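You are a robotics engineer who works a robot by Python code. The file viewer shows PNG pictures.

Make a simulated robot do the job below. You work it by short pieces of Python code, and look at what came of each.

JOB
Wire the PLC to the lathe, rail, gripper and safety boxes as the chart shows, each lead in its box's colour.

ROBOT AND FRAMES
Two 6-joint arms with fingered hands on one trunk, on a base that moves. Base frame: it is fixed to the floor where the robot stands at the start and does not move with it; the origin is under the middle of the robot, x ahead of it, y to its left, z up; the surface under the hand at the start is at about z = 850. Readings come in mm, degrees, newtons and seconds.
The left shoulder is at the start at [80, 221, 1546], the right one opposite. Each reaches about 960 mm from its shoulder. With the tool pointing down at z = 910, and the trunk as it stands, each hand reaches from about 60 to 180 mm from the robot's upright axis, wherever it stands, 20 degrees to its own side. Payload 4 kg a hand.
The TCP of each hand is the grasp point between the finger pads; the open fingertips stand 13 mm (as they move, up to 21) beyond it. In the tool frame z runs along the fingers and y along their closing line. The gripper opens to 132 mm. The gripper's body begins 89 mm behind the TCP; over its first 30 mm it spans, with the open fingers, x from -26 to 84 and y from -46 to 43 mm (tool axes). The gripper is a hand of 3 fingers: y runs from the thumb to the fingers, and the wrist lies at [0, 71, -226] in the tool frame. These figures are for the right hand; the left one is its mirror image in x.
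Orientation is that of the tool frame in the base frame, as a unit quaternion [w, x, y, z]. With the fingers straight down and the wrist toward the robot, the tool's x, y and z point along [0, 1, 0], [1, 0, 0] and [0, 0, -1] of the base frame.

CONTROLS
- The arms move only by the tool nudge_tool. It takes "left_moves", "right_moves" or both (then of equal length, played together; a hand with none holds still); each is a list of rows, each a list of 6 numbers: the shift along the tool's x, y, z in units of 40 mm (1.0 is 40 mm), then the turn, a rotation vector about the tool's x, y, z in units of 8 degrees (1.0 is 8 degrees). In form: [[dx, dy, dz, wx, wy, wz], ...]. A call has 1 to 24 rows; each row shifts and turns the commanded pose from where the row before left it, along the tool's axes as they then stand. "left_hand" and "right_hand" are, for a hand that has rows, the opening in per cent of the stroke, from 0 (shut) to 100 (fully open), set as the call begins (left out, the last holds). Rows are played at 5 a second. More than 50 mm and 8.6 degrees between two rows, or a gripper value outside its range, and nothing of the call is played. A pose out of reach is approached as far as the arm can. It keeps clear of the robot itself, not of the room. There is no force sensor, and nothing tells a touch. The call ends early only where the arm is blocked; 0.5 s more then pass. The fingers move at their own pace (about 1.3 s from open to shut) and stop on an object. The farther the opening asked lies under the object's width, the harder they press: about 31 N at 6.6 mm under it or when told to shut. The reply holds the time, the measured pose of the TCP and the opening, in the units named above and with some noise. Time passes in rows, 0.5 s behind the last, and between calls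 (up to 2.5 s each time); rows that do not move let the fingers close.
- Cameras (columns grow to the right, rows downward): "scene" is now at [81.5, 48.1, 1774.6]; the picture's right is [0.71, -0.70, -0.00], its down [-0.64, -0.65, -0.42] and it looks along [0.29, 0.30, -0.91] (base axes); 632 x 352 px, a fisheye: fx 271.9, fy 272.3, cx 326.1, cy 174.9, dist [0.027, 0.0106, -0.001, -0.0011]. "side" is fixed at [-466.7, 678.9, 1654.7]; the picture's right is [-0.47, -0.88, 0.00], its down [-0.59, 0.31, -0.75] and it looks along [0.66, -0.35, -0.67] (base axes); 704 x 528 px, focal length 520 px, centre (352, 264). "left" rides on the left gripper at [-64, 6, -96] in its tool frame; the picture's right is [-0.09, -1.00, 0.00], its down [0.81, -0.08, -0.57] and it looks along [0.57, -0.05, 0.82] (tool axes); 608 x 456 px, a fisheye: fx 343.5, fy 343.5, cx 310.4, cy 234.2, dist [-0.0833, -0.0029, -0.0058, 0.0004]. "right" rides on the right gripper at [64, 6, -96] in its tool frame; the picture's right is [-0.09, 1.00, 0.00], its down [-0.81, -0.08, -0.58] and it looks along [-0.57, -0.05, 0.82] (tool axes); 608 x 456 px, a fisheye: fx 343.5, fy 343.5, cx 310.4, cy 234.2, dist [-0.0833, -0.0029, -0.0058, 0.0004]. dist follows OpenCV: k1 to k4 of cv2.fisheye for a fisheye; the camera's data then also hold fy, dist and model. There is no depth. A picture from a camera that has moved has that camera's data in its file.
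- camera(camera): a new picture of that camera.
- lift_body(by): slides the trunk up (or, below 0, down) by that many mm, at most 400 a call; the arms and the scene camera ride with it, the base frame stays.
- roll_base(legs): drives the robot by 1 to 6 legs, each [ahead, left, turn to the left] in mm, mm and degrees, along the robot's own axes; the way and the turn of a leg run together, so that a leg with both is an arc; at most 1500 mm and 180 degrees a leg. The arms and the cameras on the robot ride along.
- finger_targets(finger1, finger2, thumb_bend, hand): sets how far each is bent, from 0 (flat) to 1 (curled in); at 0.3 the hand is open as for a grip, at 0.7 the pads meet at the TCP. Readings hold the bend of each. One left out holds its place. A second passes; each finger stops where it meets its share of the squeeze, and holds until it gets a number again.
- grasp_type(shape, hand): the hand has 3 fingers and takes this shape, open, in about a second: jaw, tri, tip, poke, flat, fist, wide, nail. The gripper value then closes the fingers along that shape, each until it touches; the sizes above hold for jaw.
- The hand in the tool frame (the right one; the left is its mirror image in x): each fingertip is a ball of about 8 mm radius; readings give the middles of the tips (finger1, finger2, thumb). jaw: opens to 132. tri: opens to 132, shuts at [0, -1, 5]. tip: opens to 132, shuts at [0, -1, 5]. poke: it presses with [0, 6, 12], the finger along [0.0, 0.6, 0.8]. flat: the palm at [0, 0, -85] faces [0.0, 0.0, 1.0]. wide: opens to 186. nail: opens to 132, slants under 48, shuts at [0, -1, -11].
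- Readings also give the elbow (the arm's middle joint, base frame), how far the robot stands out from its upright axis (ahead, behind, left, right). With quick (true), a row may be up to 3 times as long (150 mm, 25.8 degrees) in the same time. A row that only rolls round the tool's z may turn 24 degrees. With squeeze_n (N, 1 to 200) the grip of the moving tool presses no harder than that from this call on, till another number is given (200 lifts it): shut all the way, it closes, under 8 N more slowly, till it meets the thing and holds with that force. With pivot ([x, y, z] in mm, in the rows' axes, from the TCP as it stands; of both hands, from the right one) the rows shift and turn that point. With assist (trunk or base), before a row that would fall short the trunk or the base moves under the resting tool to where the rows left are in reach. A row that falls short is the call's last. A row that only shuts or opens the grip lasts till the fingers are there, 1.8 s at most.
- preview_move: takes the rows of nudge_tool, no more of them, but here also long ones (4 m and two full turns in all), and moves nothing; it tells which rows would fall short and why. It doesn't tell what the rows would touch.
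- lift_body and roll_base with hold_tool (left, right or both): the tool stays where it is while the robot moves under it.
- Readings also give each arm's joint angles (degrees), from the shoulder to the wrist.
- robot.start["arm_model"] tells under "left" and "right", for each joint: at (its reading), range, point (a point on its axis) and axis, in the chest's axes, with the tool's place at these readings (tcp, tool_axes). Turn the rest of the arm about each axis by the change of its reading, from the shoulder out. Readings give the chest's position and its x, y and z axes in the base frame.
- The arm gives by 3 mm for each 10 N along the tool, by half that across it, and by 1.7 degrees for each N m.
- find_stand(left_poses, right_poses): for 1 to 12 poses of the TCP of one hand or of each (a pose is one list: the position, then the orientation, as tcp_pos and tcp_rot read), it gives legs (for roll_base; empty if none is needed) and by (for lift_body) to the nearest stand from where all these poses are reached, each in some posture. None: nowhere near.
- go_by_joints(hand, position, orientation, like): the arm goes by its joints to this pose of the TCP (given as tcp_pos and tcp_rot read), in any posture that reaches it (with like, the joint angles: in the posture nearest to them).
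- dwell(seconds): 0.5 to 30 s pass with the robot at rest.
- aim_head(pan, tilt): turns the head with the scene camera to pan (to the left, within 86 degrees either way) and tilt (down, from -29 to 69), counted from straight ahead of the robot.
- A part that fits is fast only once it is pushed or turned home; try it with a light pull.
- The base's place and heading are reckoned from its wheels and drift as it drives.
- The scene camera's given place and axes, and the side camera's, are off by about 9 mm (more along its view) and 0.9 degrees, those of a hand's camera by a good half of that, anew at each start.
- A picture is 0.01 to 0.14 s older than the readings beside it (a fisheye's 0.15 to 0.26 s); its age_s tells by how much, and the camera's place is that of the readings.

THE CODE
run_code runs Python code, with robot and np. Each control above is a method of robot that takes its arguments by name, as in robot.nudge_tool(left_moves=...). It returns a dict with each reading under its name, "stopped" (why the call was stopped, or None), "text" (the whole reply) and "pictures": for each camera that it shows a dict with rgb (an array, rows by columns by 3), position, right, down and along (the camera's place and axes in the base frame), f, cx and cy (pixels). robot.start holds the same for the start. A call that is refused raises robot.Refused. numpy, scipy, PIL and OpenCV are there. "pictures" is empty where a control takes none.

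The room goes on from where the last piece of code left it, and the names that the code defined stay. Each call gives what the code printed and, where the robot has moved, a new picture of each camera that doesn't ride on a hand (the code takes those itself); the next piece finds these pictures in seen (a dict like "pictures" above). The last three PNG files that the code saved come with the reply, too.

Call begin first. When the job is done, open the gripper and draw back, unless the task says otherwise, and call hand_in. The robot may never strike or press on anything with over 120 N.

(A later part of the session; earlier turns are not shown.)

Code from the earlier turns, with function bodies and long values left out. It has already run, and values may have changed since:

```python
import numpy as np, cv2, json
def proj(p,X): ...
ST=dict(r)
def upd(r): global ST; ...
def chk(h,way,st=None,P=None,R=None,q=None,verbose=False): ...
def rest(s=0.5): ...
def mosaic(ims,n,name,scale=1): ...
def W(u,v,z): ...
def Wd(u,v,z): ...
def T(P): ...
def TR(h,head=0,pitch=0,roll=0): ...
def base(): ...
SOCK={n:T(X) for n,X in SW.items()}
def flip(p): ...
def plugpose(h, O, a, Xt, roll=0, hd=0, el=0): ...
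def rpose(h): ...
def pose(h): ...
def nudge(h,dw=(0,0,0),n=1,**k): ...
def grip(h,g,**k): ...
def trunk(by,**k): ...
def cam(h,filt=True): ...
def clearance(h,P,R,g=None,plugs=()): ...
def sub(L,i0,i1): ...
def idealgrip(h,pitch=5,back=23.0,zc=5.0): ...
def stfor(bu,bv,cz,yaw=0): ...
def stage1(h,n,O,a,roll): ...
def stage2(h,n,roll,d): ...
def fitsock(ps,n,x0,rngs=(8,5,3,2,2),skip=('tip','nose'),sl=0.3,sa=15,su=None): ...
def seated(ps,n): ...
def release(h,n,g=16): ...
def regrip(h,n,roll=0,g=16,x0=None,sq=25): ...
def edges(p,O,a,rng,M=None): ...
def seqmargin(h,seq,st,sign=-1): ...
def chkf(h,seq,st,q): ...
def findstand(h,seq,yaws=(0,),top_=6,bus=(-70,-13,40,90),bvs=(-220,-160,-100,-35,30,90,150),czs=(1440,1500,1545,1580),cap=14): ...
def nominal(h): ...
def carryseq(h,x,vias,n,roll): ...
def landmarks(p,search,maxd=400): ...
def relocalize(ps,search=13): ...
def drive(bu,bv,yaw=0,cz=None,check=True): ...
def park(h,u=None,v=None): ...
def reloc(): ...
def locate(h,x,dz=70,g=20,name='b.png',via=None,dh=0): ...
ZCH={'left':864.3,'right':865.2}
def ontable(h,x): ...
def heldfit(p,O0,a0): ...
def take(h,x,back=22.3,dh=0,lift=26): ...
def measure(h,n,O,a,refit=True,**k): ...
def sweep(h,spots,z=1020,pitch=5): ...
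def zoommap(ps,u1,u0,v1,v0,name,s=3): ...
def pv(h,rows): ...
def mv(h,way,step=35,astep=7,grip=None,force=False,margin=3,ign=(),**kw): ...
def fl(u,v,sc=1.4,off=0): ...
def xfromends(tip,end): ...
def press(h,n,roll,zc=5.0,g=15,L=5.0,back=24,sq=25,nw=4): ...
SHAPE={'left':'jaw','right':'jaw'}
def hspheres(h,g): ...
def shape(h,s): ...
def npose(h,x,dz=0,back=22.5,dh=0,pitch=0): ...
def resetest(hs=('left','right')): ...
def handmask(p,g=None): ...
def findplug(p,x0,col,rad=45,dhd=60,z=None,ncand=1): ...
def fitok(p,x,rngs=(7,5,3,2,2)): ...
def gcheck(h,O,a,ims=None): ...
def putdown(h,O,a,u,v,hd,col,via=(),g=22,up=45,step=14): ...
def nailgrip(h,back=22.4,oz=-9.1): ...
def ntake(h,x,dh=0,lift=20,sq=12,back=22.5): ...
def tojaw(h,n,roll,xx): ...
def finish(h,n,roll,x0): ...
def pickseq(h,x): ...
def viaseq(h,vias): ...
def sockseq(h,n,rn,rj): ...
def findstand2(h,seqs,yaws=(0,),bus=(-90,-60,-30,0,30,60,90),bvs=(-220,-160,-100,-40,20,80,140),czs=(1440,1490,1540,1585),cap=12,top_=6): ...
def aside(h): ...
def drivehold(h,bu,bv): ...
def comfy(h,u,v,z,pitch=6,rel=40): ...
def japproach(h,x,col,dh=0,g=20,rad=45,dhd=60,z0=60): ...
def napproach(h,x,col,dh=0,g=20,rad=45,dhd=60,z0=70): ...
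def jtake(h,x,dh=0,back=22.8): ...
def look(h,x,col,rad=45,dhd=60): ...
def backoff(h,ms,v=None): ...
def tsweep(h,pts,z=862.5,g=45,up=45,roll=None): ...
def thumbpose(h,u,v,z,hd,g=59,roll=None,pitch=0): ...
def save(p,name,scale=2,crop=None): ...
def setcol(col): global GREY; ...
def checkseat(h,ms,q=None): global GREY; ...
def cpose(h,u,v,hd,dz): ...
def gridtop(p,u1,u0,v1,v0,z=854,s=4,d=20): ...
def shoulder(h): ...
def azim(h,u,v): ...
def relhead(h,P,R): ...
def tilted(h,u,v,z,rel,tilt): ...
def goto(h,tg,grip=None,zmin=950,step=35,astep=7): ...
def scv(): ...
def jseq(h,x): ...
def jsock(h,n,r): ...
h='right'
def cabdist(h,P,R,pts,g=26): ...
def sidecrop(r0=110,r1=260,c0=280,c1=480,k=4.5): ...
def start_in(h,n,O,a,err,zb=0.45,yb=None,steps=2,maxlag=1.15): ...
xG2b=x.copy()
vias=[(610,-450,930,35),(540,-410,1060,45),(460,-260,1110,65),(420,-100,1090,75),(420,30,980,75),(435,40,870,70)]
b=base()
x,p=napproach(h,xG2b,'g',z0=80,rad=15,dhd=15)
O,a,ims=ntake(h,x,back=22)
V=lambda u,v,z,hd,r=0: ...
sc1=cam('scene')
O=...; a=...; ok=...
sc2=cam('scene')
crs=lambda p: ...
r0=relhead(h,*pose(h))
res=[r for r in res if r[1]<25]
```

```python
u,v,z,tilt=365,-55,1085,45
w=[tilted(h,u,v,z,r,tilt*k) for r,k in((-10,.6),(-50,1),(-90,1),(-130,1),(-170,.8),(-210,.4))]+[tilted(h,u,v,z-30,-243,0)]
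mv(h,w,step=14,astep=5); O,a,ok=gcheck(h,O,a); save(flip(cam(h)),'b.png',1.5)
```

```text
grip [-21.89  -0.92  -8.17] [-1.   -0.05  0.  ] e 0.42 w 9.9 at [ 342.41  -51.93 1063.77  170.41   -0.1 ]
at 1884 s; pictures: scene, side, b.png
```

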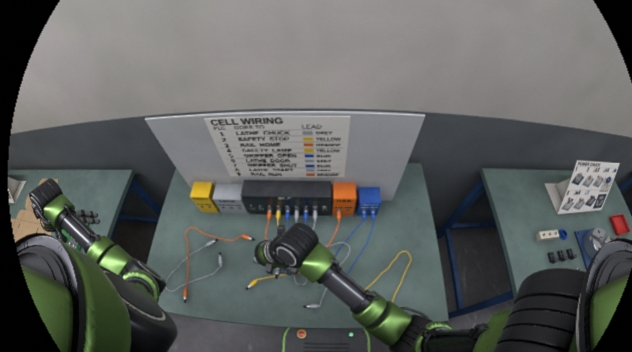

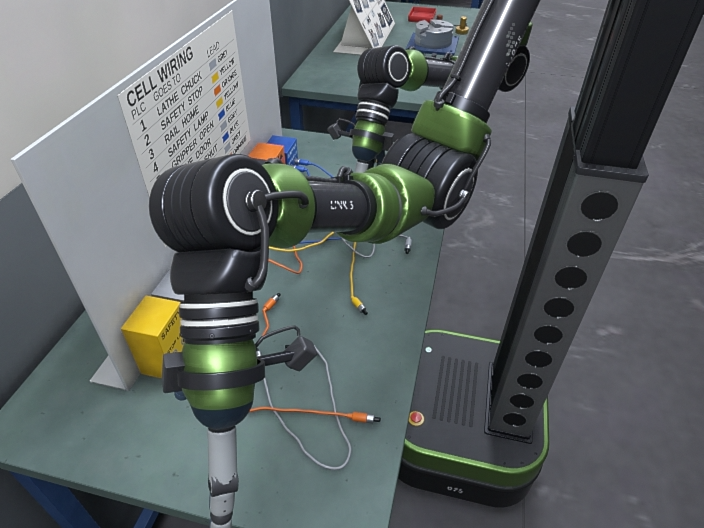

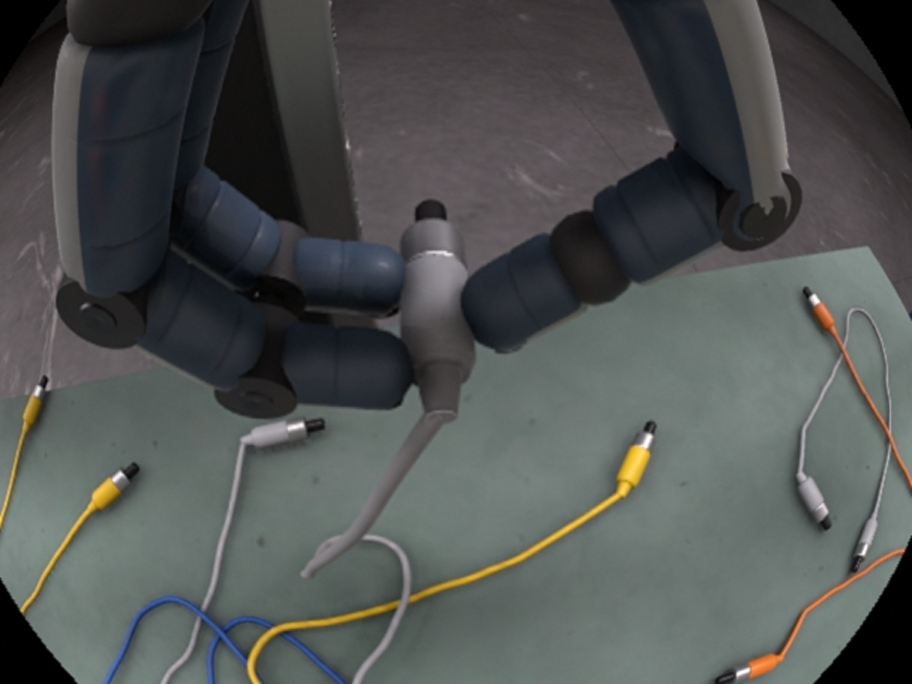

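```python
upd(robot.lift_body(by=-45,hold_tool=h)); rest(1); resetest()
mv(h,[V(325,30,1030,176),V(315,110,985,178)],step=12,astep=4); O,a,ok=gcheck(h,O,a); sc2=cam('scene')
mosaic([cv2.resize(flip(cam(h)),None,fx=1.5,fy=1.5),crs(sc2)],2,'a.png')
```

```text
grip [-22.18  -0.94  -8.17] [-1.   -0.05  0.  ] e 0.40 w 10.6 at [313.45 110.05 985.63 178.21   0.42]
at 1891 s; pictures: scene, side, a.png
```

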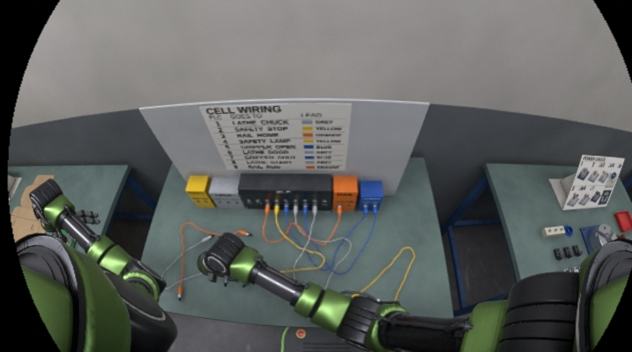

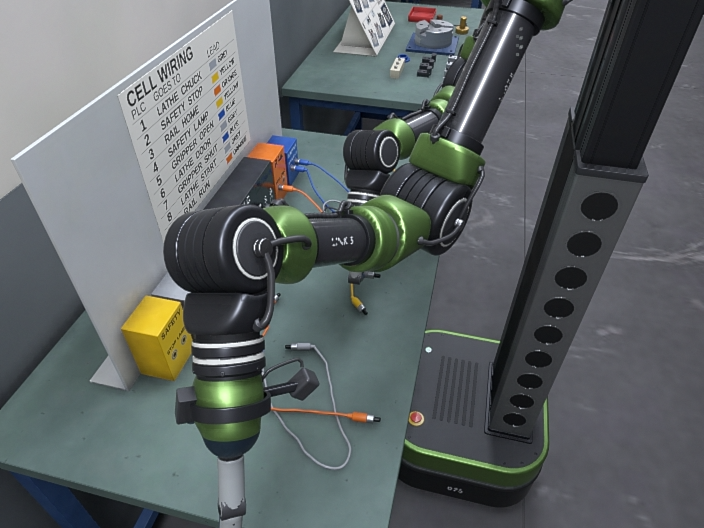

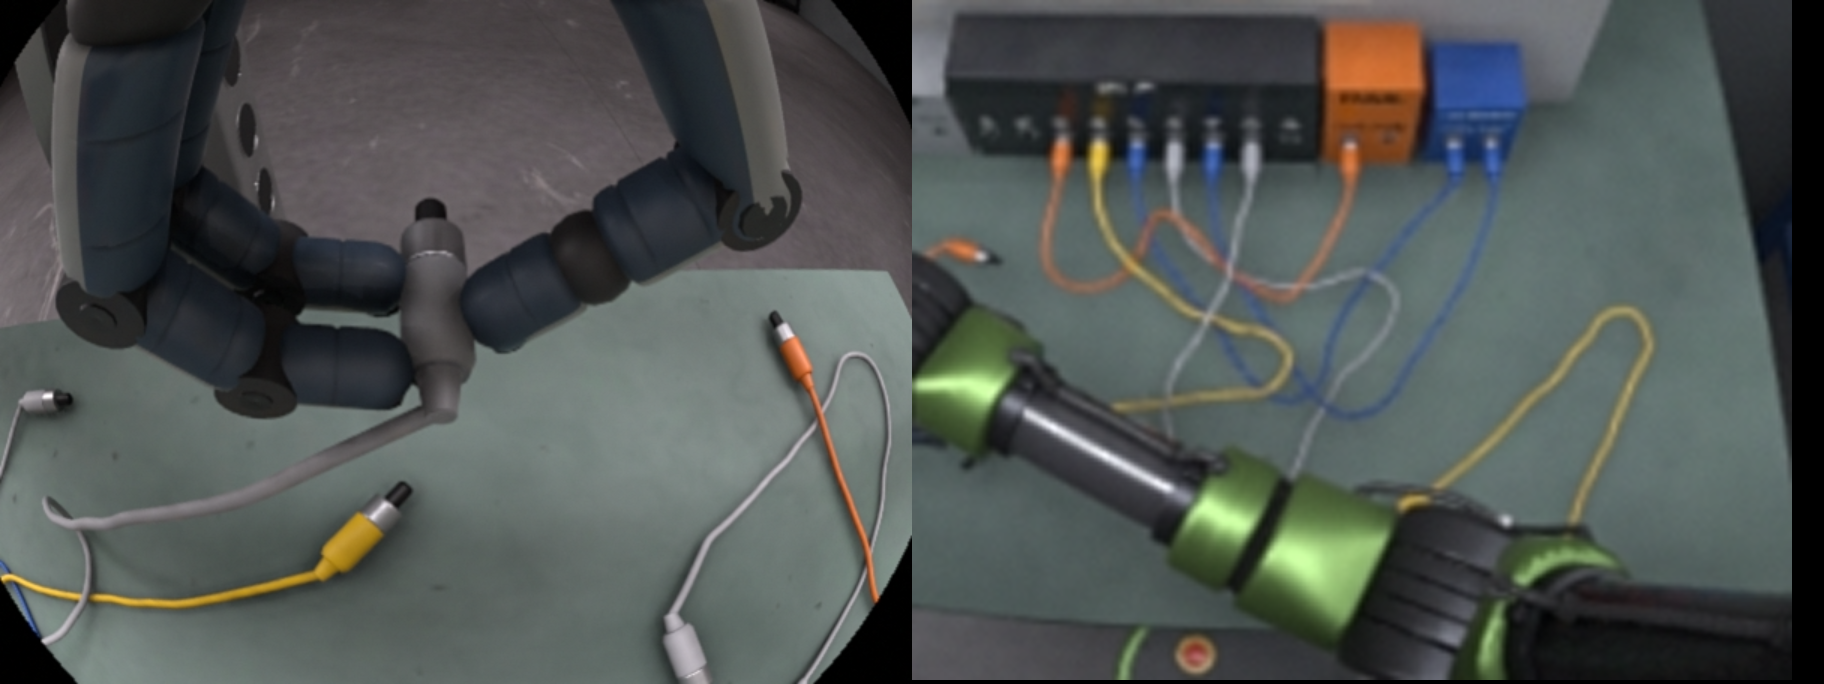

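```python
mv(h,[V(225,70,975,186),V(200,70,920,188)],step=12,astep=4); O,a,ok=gcheck(h,O,a); p1=cam(h)
mv(h,[V(225,150,900,186)],step=12,astep=4); O,a,ok=gcheck(h,O,a); p2=cam(h)
mosaic([cv2.resize(flip(p),None,fx=1.5,fy=1.5) for p in(p1,p2)],2,'a.png')
```

```text
grip [-22.01  -0.9   -8.17] [-1.   -0.04 -0.  ] e 0.24 w 10.8 at [ 199.63   69.81  919.01 -171.64    0.15]
  grip [-20.87  -0.9   -8.17] [-1.   -0.05  0.  ] e 0.12 w 10.0 at [ 225.81  150.41  900.97 -174.17    0.09]
at 1897 s; pictures: scene, side, a.png
```

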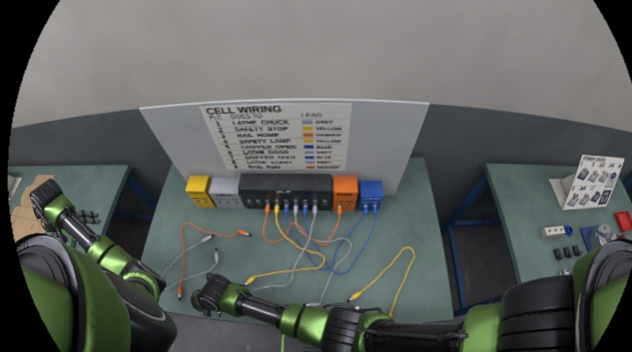

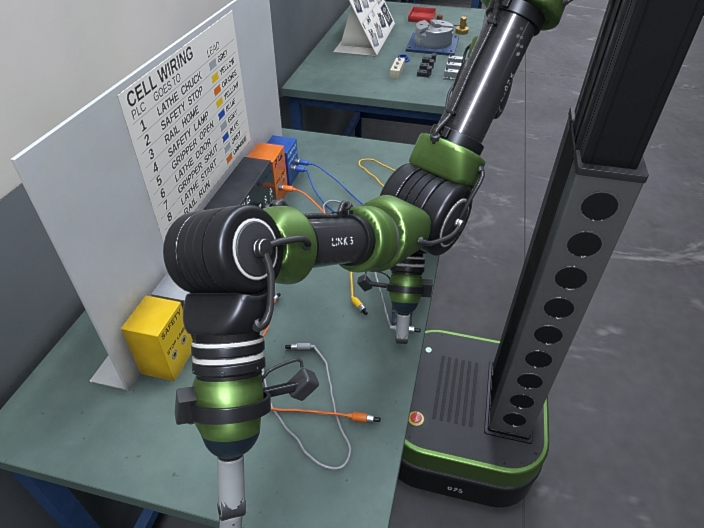

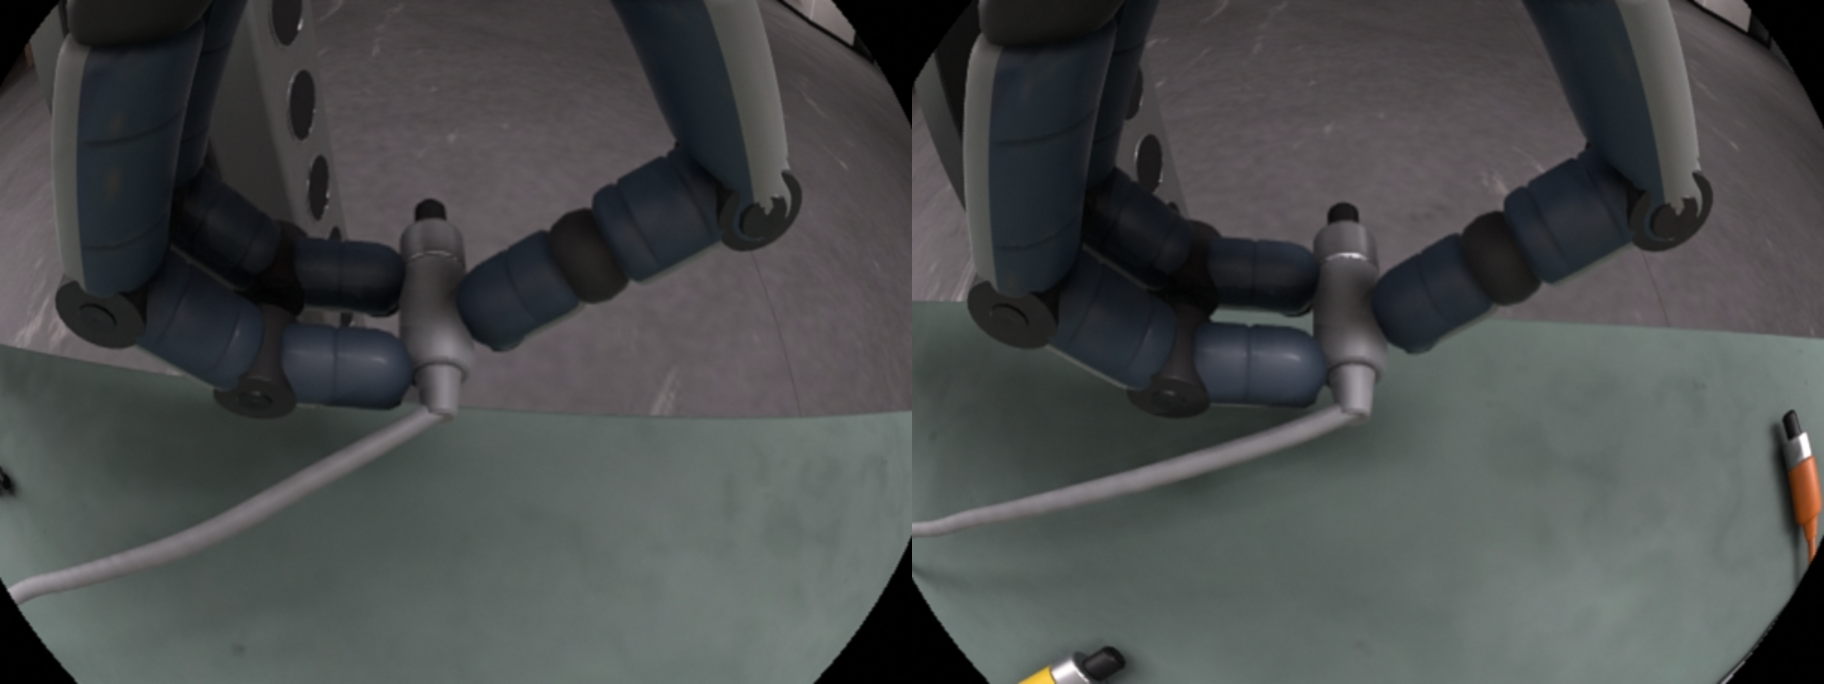

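```python
x,p=putdown(h,O,a,266,150,182,'g',via=[V(255,150,885,184)]); xG2b=x.copy()
rest(4); mosaic([cv2.resize(flip(cam(h)),None,fx=1.5,fy=1.5)],1,'a.png')
```

```text
look [263.11 149.14 856.6  181.49   0.  ] score 1.26 e 0.37
at 1908 s; pictures: scene, side, a.png
```

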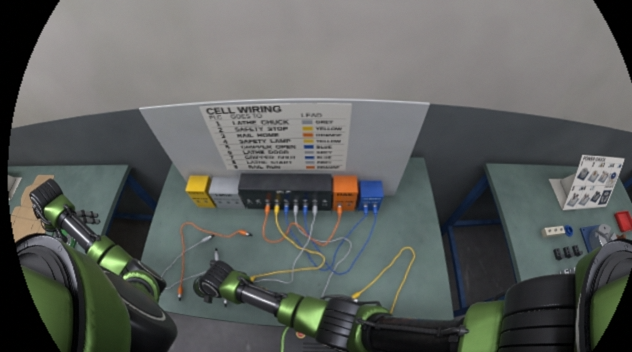

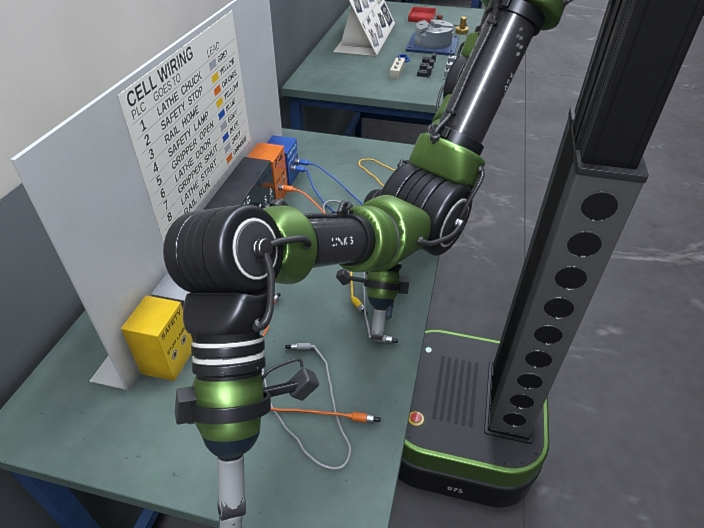

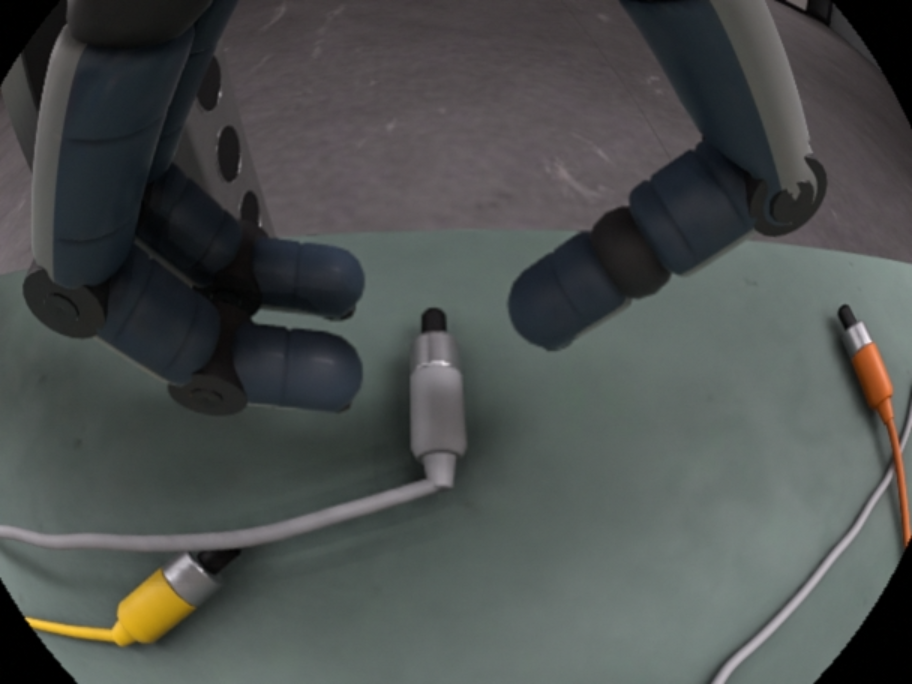

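```python
h='right'; nudge(h,(20,-20,70),n=3); shape(h,'jaw'); trunk(45); 
goto(h,comfy(h,470,-380,1030),grip=100); aside(h)
h='left'; mv(h,comfy(h,400,380,1080),step=45)
ps=sweep(h,[(440,330),(300,330),(450,150),(300,120)]); relocalize(ps[:1]+ps[2:3]); print(base())
zoommap(ps,650,200,480,0,'a.png',s=3.2)
```

```text
reloc [9, 16] [-0.74 -1.07] 0.02 rms 0.34
reloc [9, 16] [-0.01 -0.  ] 0.0 rms 0.34
[  45.91 -198.44    0.2  1585.9 ]
at 1938 s; pictures: scene, side, a.png
```

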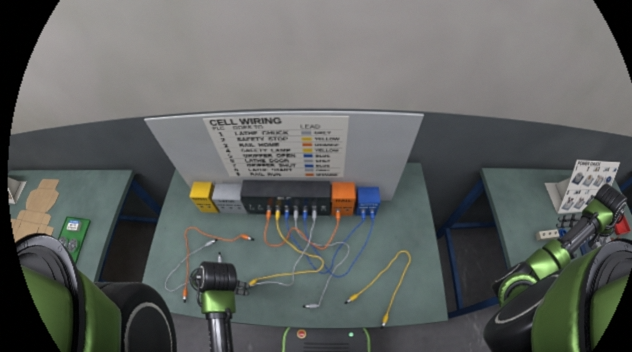

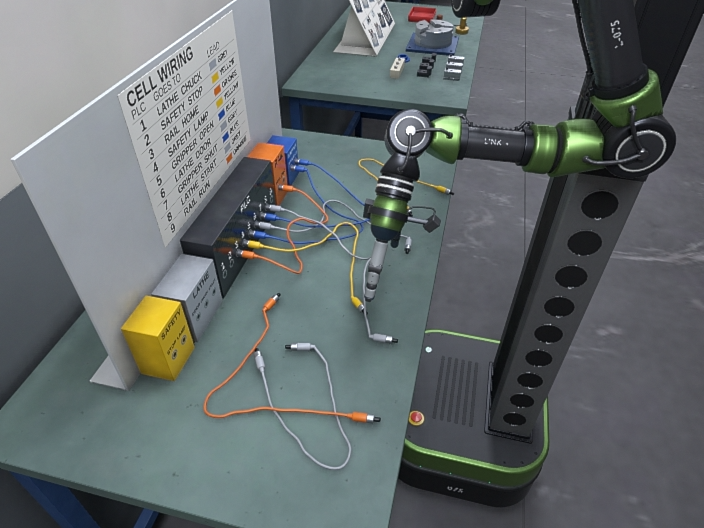

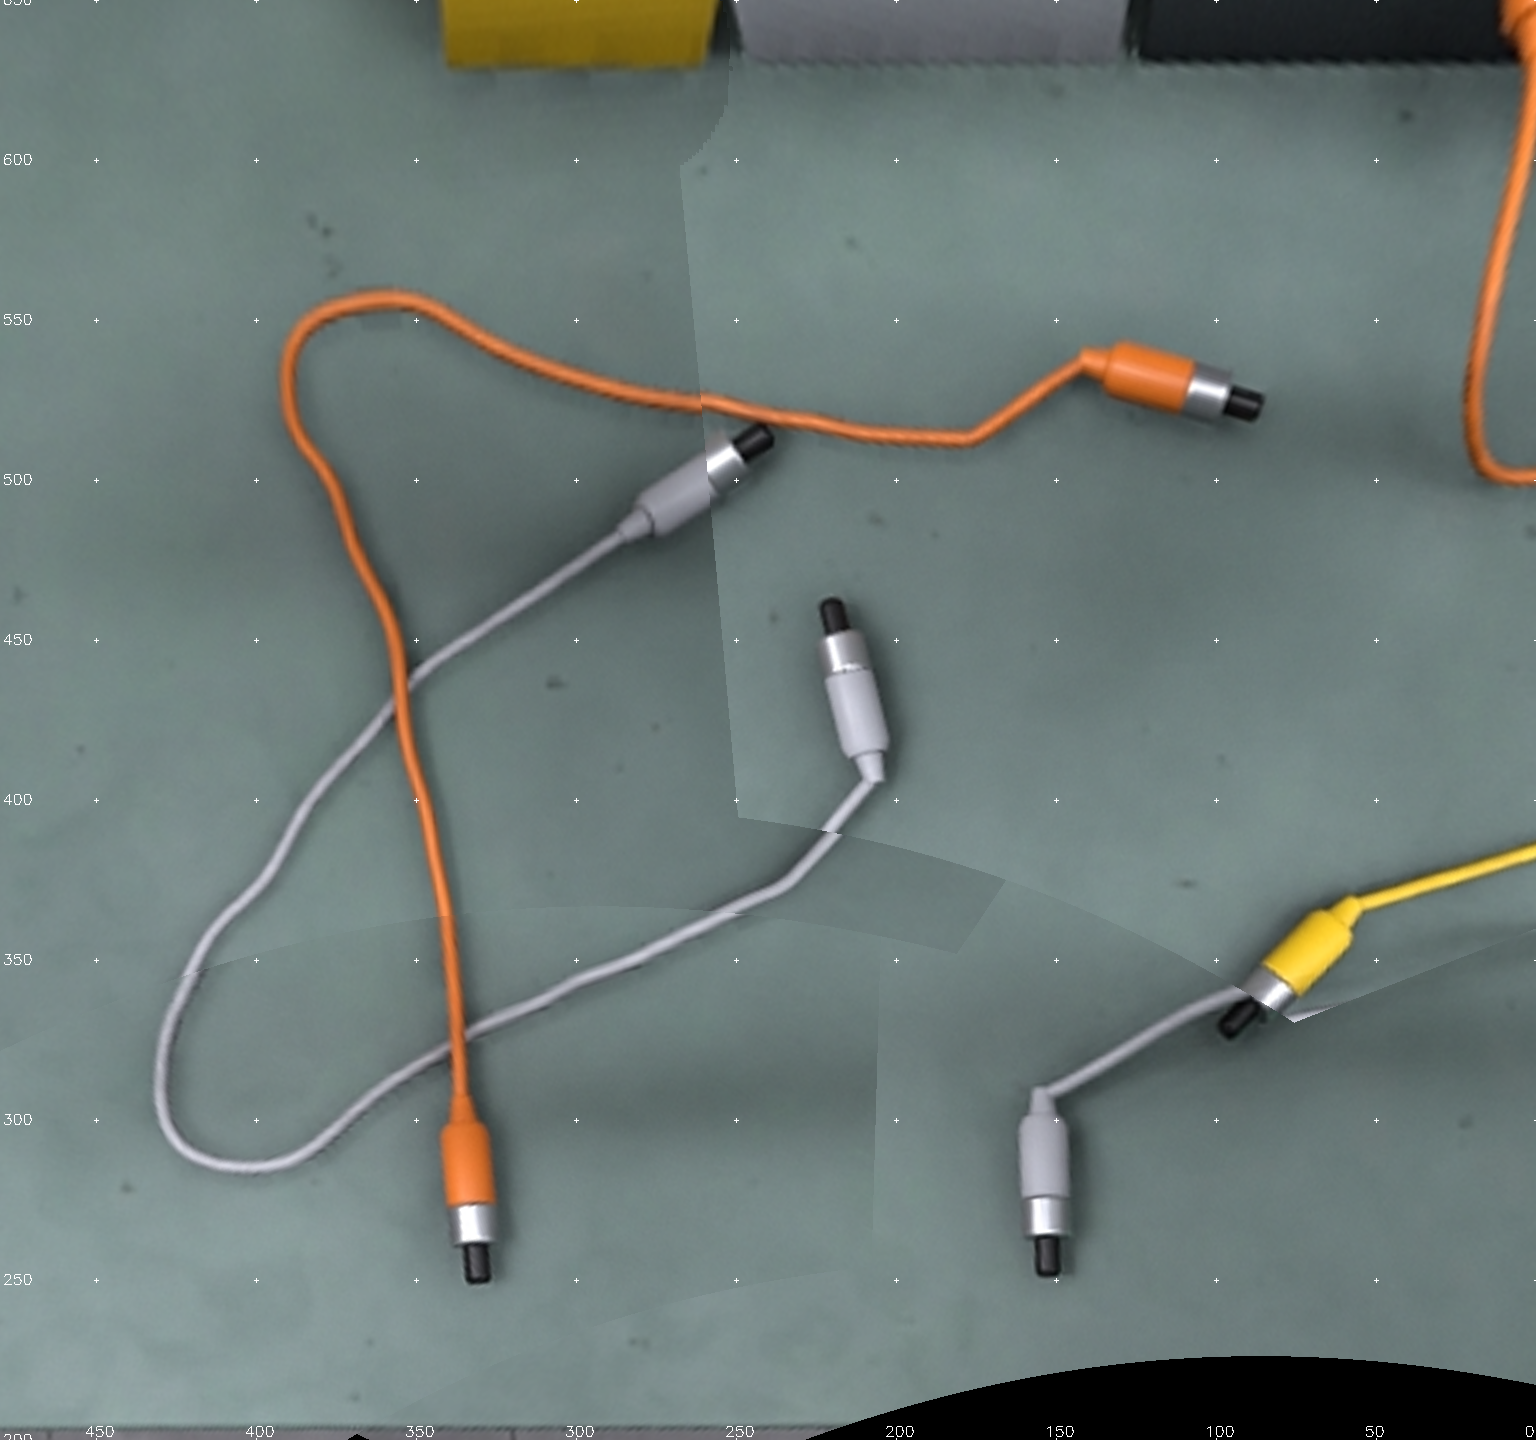

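```python
sv=dict(SHAPE); SHAPE['left']=SHAPE['right']='jaw'
for n_,nb in(('9',('8','HOME')),('RUN',('HOME','OPEN')),('1',('2','START'))):
  for hh in('right','left'):
    row=[]
    for r in ((0,5,8,11,14,17,20) if n_!='1' else (-5,-8,-11,-14,-17,-20)):
        w=plugpose(hh,*idealgrip(hh),SOCK[n_],r); row.append((r,[round(float(clearance(hh,*w,g,[m])['plug']),1) for g in(12,21) for m in nb]))
    print(n_,hh); [print('   ',r) for r in row]
SHAPE.update(sv)
```

```text
9 right
    (0, [-3.6, 17.0, -6.1, 14.2])
    (5, [-1.6, 13.5, -3.6, 11.3])
    (8, [-0.3, 11.4, -2.4, 9.1])
    (11, [1.1, 9.4, -1.4, 6.9])
    (14, [2.4, 7.4, -0.3, 4.8])
    (17, [3.4, 5.4, 0.8, 2.7])
    (20, [4.2, 2.7, 1.9, 0.7])
9 left
    (0, [1.0, 10.4, -2.2, 7.5])
    (5, [2.8, 8.3, -0.8, 5.1])
    (8, [3.5, 7.2, 0.1, 3.9])
    (11, [4.3, 5.6, 0.8, 2.8])
    (14, [5.1, 3.6, 1.3, 1.2])
    (17, [5.6, 1.7, 1.9, -0.9])
    (20, [6.1, 0.0, 2.5, -2.8])
RUN right
    (0, [-3.6, 21.7, -6.1, 19.5])
    (5, [-1.6, 18.3, -3.6, 15.8])
    (8, [-0.3, 16.3, -2.4, 13.7])
    (11, [1.1, 13.7, -1.4, 11.6])
    (14, [2.4, 11.0, -0.3, 9.4])
    (17, [3.4, 8.3, 0.8, 6.6])
    (20, [4.2, 5.6, 1.9, 3.8])
RUN left
    (0, [1.0, 16.3, -2.2, 13.3])
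    (5, [2.8, 14.4, -0.8, 11.1])
    (8, [3.5, 12.5, 0.1, 10.0])
    (11, [4.3, 10.6, 0.8, 8.1])
    (14, [5.1, 8.8, 1.3, 6.1])
    (17, [5.6, 7.2, 1.9, 4.4])
    (20, [6.1, 4.9, 2.5, 2.8])
1 right
    (-5, [2.8, 6.9, -0.8, 3.8])
    (-8, [3.5, 5.8, 0.1, 2.5])
    (-11, [4.3, 4.5, 0.8, 1.4])
    (-14, [5.1, 2.5, 1.3, 0.2])
    (-17, [5.6, 0.6, 1.9, -1.9])
    (-20, [6.1, -1.2, 2.5, -3.9])
1 left
    (-5, [-1.6, 12.5, -3.6, 10.4])
    (-8, [-0.3, 10.4, -2.4, 8.2])
    (-11, [1.1, 8.3, -1.4, 6.0])
    (-14, [2.4, 6.3, -0.3, 3.8])
    (-17, [3.4, 4.3, 0.8, 1.7])
    (-20, [4.2, 2.3, 1.9, -0.4])
at 1938 s; pictures: none, as the robot has not moved
```

```python
h='left'
def cmask(p,col):
    im=np.asarray(p['rgb']).astype(np.float32); R_,G_,B_=im[...,0],im[...,1],im[...,2]; S=R_+G_+B_+20
    return {'o':np.clip((R_-G_)/S*5,0,1),'y':np.clip((np.minimum(R_,G_)-B_)/S*5-0.3,0,1),'b':np.clip((B_-G_)/S*6,0,1),'g':np.clip(((R_+B_)/2-G_)/S*40+0.9,0,1)}[col].astype(np.float32)
def cable3d(ps,col,u,v,hd,w=14,zr=(850,890)):
    # centre of the cable in the plane through (u,v) across heading hd
    nrm=np.array([-np.sin(np.radians(hd)),np.cos(np.radians(hd))]); s=np.arange(-w,w,0.25); z=np.arange(zr[0],zr[1],0.25); S_,Z_=np.meshgrid(s,z)
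    X=W(u,v,0)+S_[...,None]*Wd(nrm[0],nrm[1],0)+Z_[...,None]*np.array([0,0,1.]); sc=1
    for p in ps:
        uv=proj(p,X).astype(np.float32); sc=sc*cv2.remap(cv2.GaussianBlur(cmask(p,col),(0,0),2.0),uv[...,0],uv[...,1],cv2.INTER_LINEAR)
    k=sc>0.7*sc.max(); s0=(S_[k]*sc[k]).sum()/sc[k].sum(); z0=(Z_[k]*sc[k]).sum()/sc[k].sum()
    return np.round([u+s0*nrm[0],v+s0*nrm[1],z0,Z_[k].std(),sc.max()],1)
pp=[]
for u,v,hd in((500,455,10),(500,300,0),(470,380,0)):
    mv(h,(W(u,v,945),TR(h,hd,5)),grip=100); rest(); pp.append(cam(h))
for u,v,hd in((490,375,20),(510,385,25),(525,390,5),(540,389,-15),(550,381,-50),(556,365,-85),(460,360,15),(435,355,8)): print(cable3d(pp,'o',u,v,hd))
mosaic([flip(p) for p in pp],3,'a.png')
```

```text
Traceback (most recent call last):
  File "code232", line 15, in <module>
    mv(h,(W(u,v,945),TR(h,hd,5)),grip=100); rest(); pp.append(cam(h))
    ~~^^^^^^^^^^^^^^^^^^^^^^^^^^^^^^^^^^^^
  File "code80", line 14, in mv
    if bad: raise RuntimeError('preview: '+t.split('\n')[0])
            ^^^^^^^^^^^^^^^^^^^^^^^^^^^^^^^^^^^^^^^^^^^^^^^^
RuntimeError: preview: left hand would fall short: row 1, 2, 3, 4, 5, 6, 7, 8, 9, 10, 11, 12 (row 1: the arm would meet the robot's body; short by 7.0 mm and 0.0 degrees; another posture of the arm reaches the last pose; with assist the robot looks for a place from which the rows are in reach)
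at 1938 s; pictures: scene, side
```

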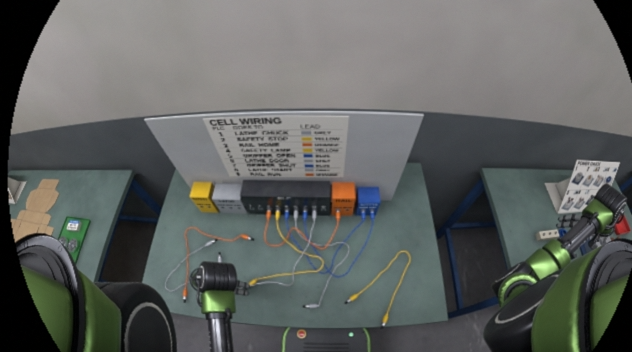

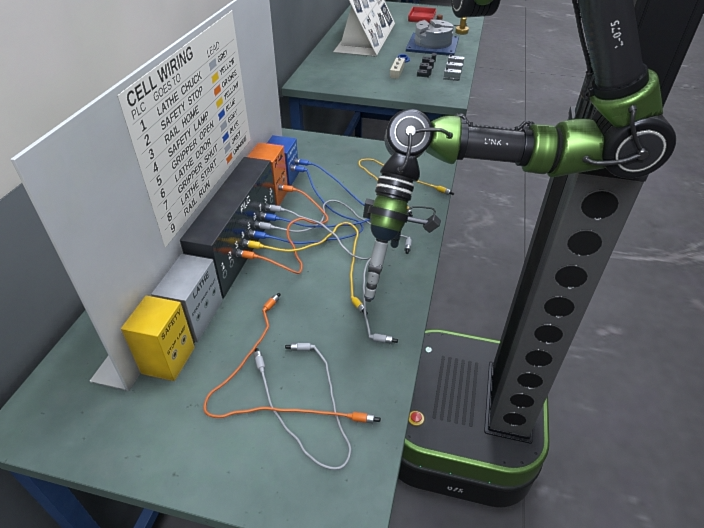

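```python
P,R=pose(h); mv(h,(W(420,120,1010),R))
pp=[]
for u,v,hd in((500,300,0),(470,380,0),(490,450,5)):
    try: mv(h,(W(u,v,945),TR(h,hd,5)),grip=100); rest(); pp.append(cam(h))
    except RuntimeError as e: print(e)
for u,v,hd in((490,375,20),(510,385,25),(525,390,5),(540,389,-15),(550,381,-50),(556,365,-85),(460,360,15),(435,355,8)): print(cable3d(pp,'o',u,v,hd))
mosaic([flip(p) for p in pp],3,'a.png')
```

```text
[490.5 373.7 852.8   1.7   0.8]
[510.2 384.6 852.2   1.4   0.8]
[524.9 390.7 852.    1.3   0.7]
[540.3 390.  852.2   1.5   0.7]
[549.3 380.5 855.4   3.5   0.6]
[551.9 364.6 857.9   5.4   0.6]
[459.9 360.5 854.    1.9   0.8]
[435.  355.2 855.    1.9   0.7]
at 1945 s; pictures: scene, side, a.png
```

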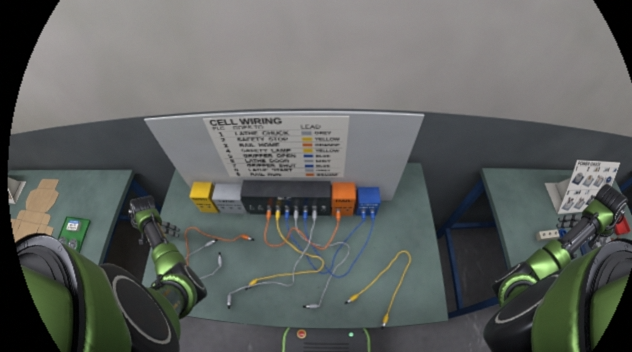

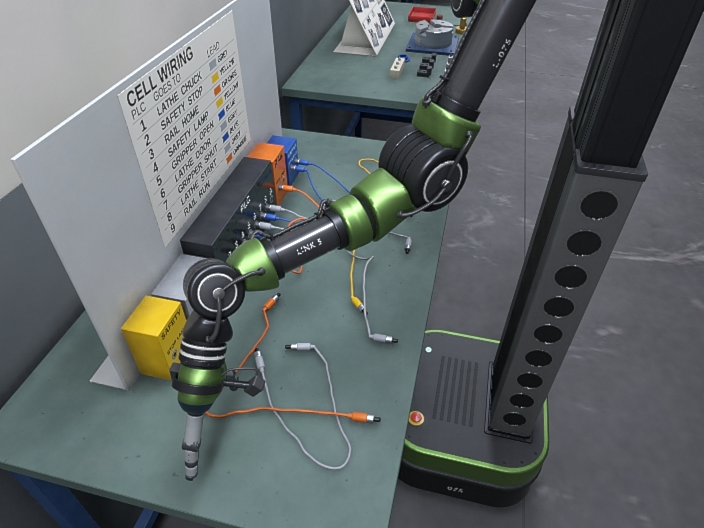

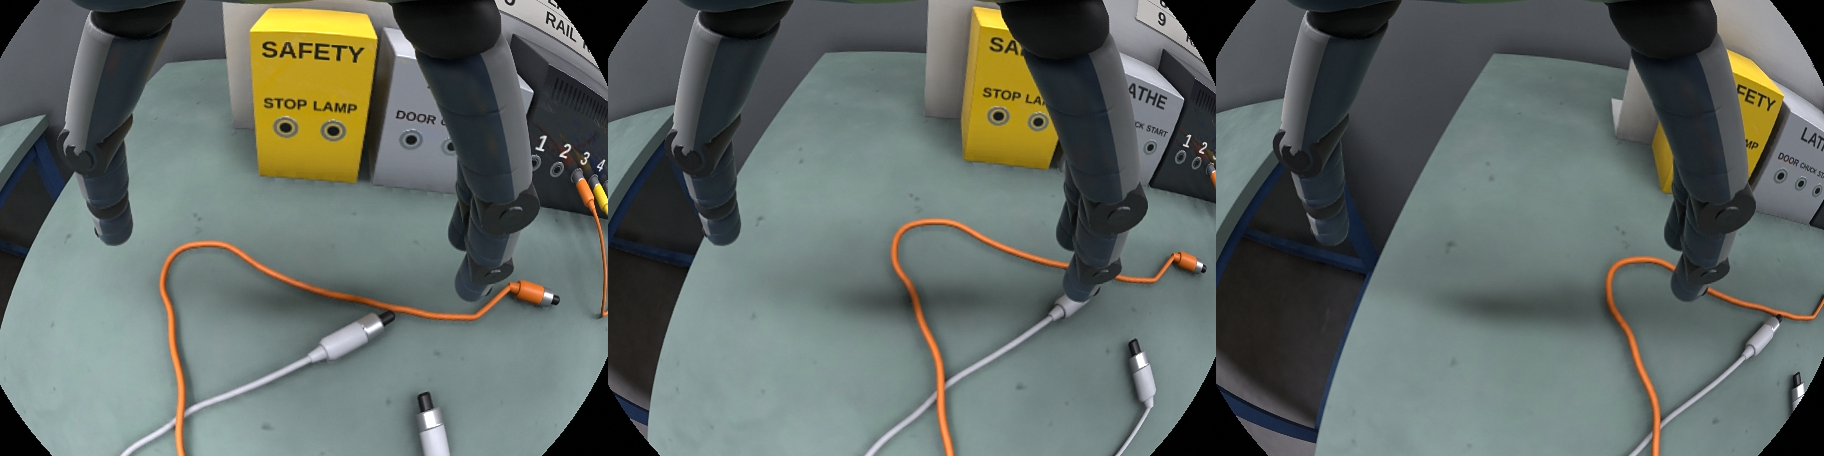

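```python
pq=[]
for u,v,z,hd,pi in((500,345,935,0,5),(585,345,960,10,-10)):
    try: mv(h,(W(u,v,z),TR(h,hd,pi)),grip=100); rest(); pq.append(cam(h))
    except RuntimeError as e: print(e)
for u,v,hd in((545,386,-35),(550,381,-50),(554,372,-70),(556,362,-85),(555,350,-105),(547,335,-120),(538,318,-115),(531,298,-105),(525,275,-100)): print(cable3d(pq+pp[:2],'o',u,v,hd))
mosaic([flip(p) for p in pq],3,'a.png')
```

```text
clearance {'box': 10.7, 'board': -3.0, 'table': 73.5, 'plug': 230.9} hands 1000.0
[543.2 383.5 859.    6.1   0.7]
[546.8 378.3 859.6   6.1   0.6]
[550.7 370.8 858.3   5.5   0.6]
[553.9 361.8 856.1   4.2   0.6]
[555.  350.  853.2   2.2   0.6]
[547.3 334.8 852.6   1.8   0.7]
[538.1 317.9 853.1   2.1   0.7]
[530.9 298.  853.3   2.3   0.7]
[525.  275.  853.8   2.6   0.7]
at 1947 s; pictures: scene, side, a.png
```

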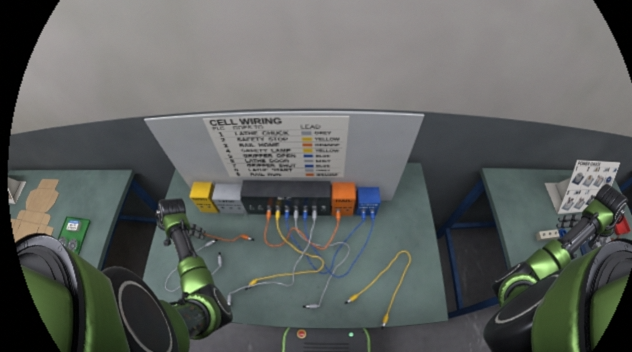

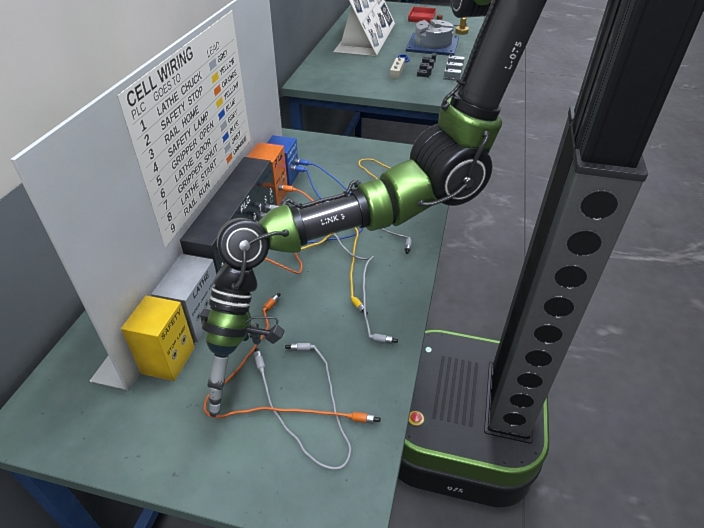

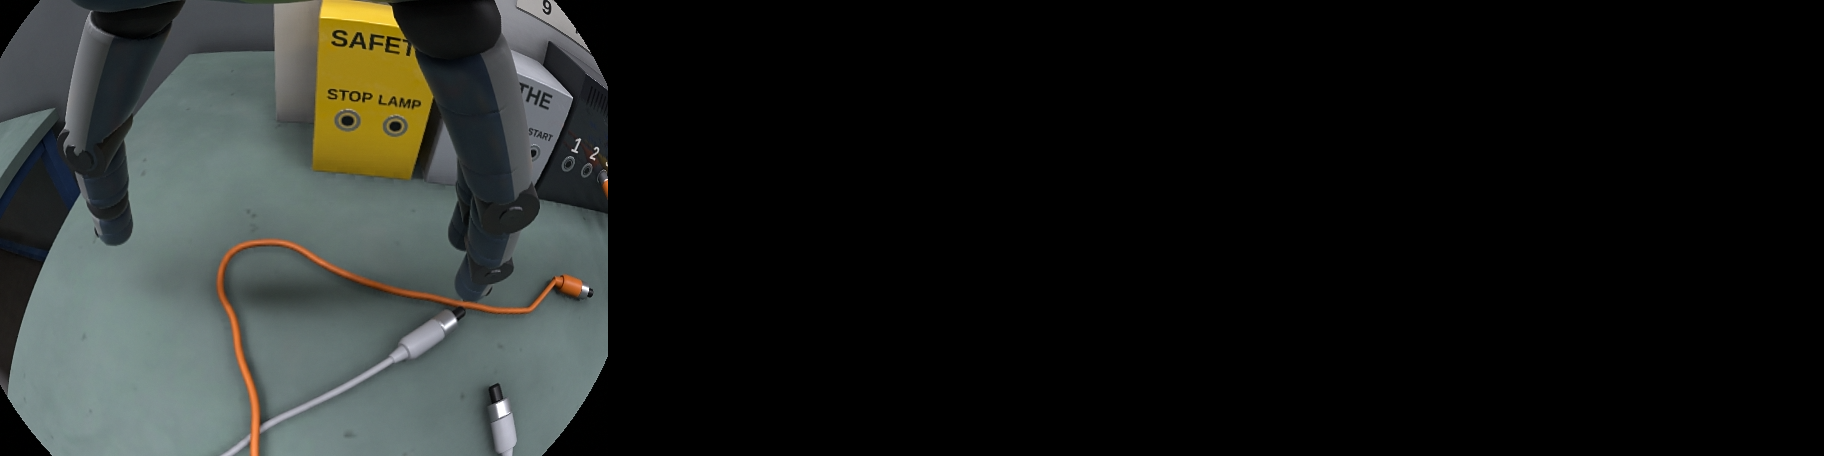

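```python
mv(h,(W(500,385,935),TR(h,0,0)))
ims=[]
for shp in('tip','tri'):
    upd(robot.grasp_type(shape=shp,hand=h)); r=grip(h,0,squeeze_n=5); rest(); ims.append(flip(cam(h)))
    print(shp,[(k,v) for k,v in ST.items() if k.startswith(h) and ('tip' in k or 'finger' in k or 'thumb' in k or 'grip' in k)])
mosaic(ims,2,'a.png')
```

```text
tip [('left_grip_width', 0.0), ('left_fingertips', [[-11.1, 6.4, 4.3], [11.1, 4.4, 4.9], [0.3, -4.0, 3.4]])]
tri [('left_grip_width', 0.2), ('left_fingertips', [[-13.3, 3.8, 4.9], [11.6, 3.9, 4.3], [-0.2, -4.7, 2.5]])]
at 1963 s; pictures: scene, side, a.png
```

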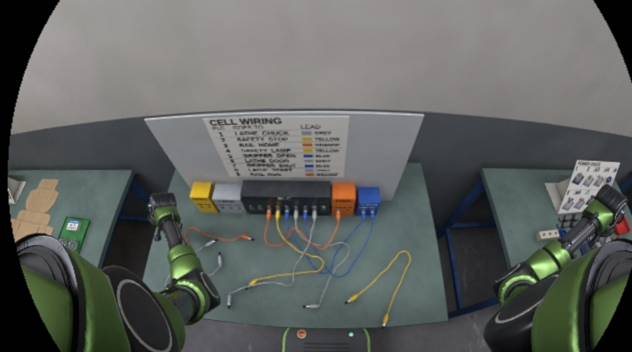

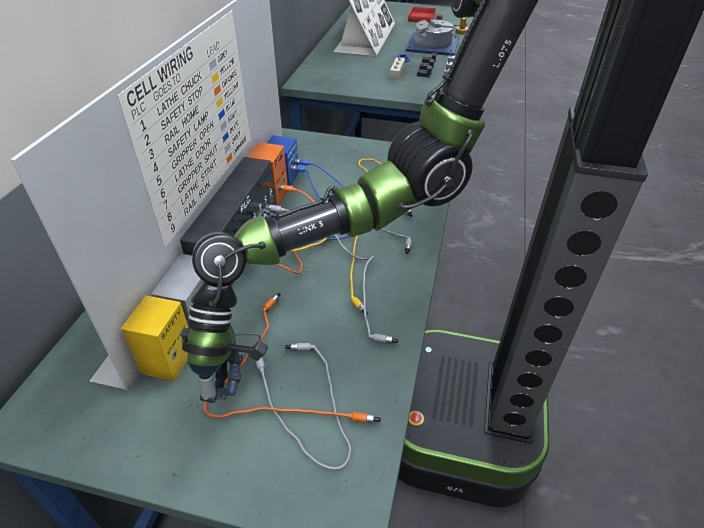

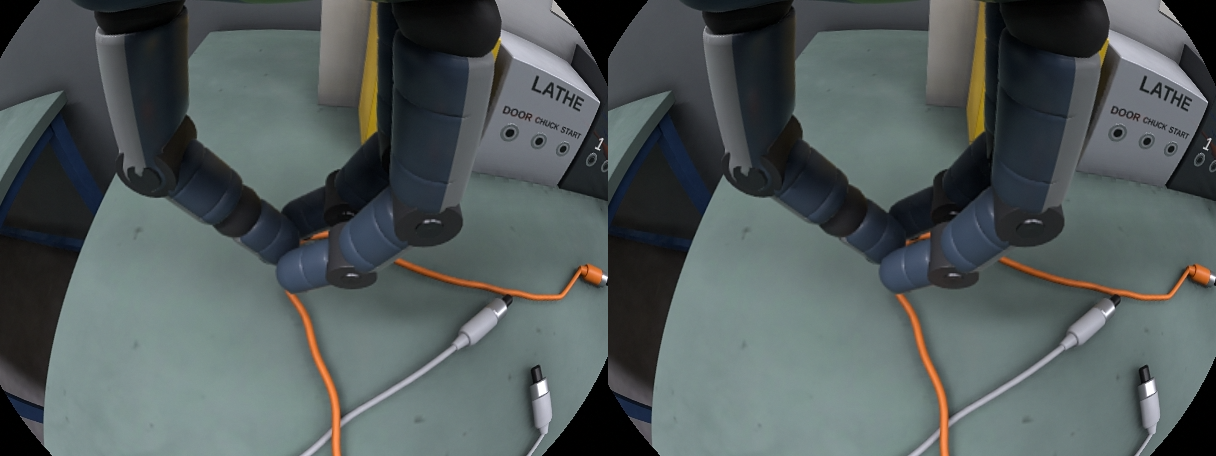

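```python
upd(robot.grasp_type(shape='jaw',hand=h)); SHAPE[h]='jaw'; grip(h,13)
mv(h,(W(528,389,885),TR(h,3,0)),step=15); rest(); p1=cam(h)
mv(h,(W(528,389,ZCH[h]-1.5),TR(h,3,0)),step=4,contact=True,margin=0,force=True) if False else nudge(h,(0,0,ZCH[h]-1.5-T(pose(h)[0])[2]),n=5,contact=True)
rest(); p2=cam(h); print(T(rpose(h)[0]))
zc=lambda p: cv2.resize(flip(p)[100:400,130:480],None,fx=2.5,fy=2.5)
mosaic([zc(p1),zc(p2)],2,'a.png')
```

```text
[528.29 389.35 864.5 ]
at 1973 s; pictures: scene, side, a.png
```

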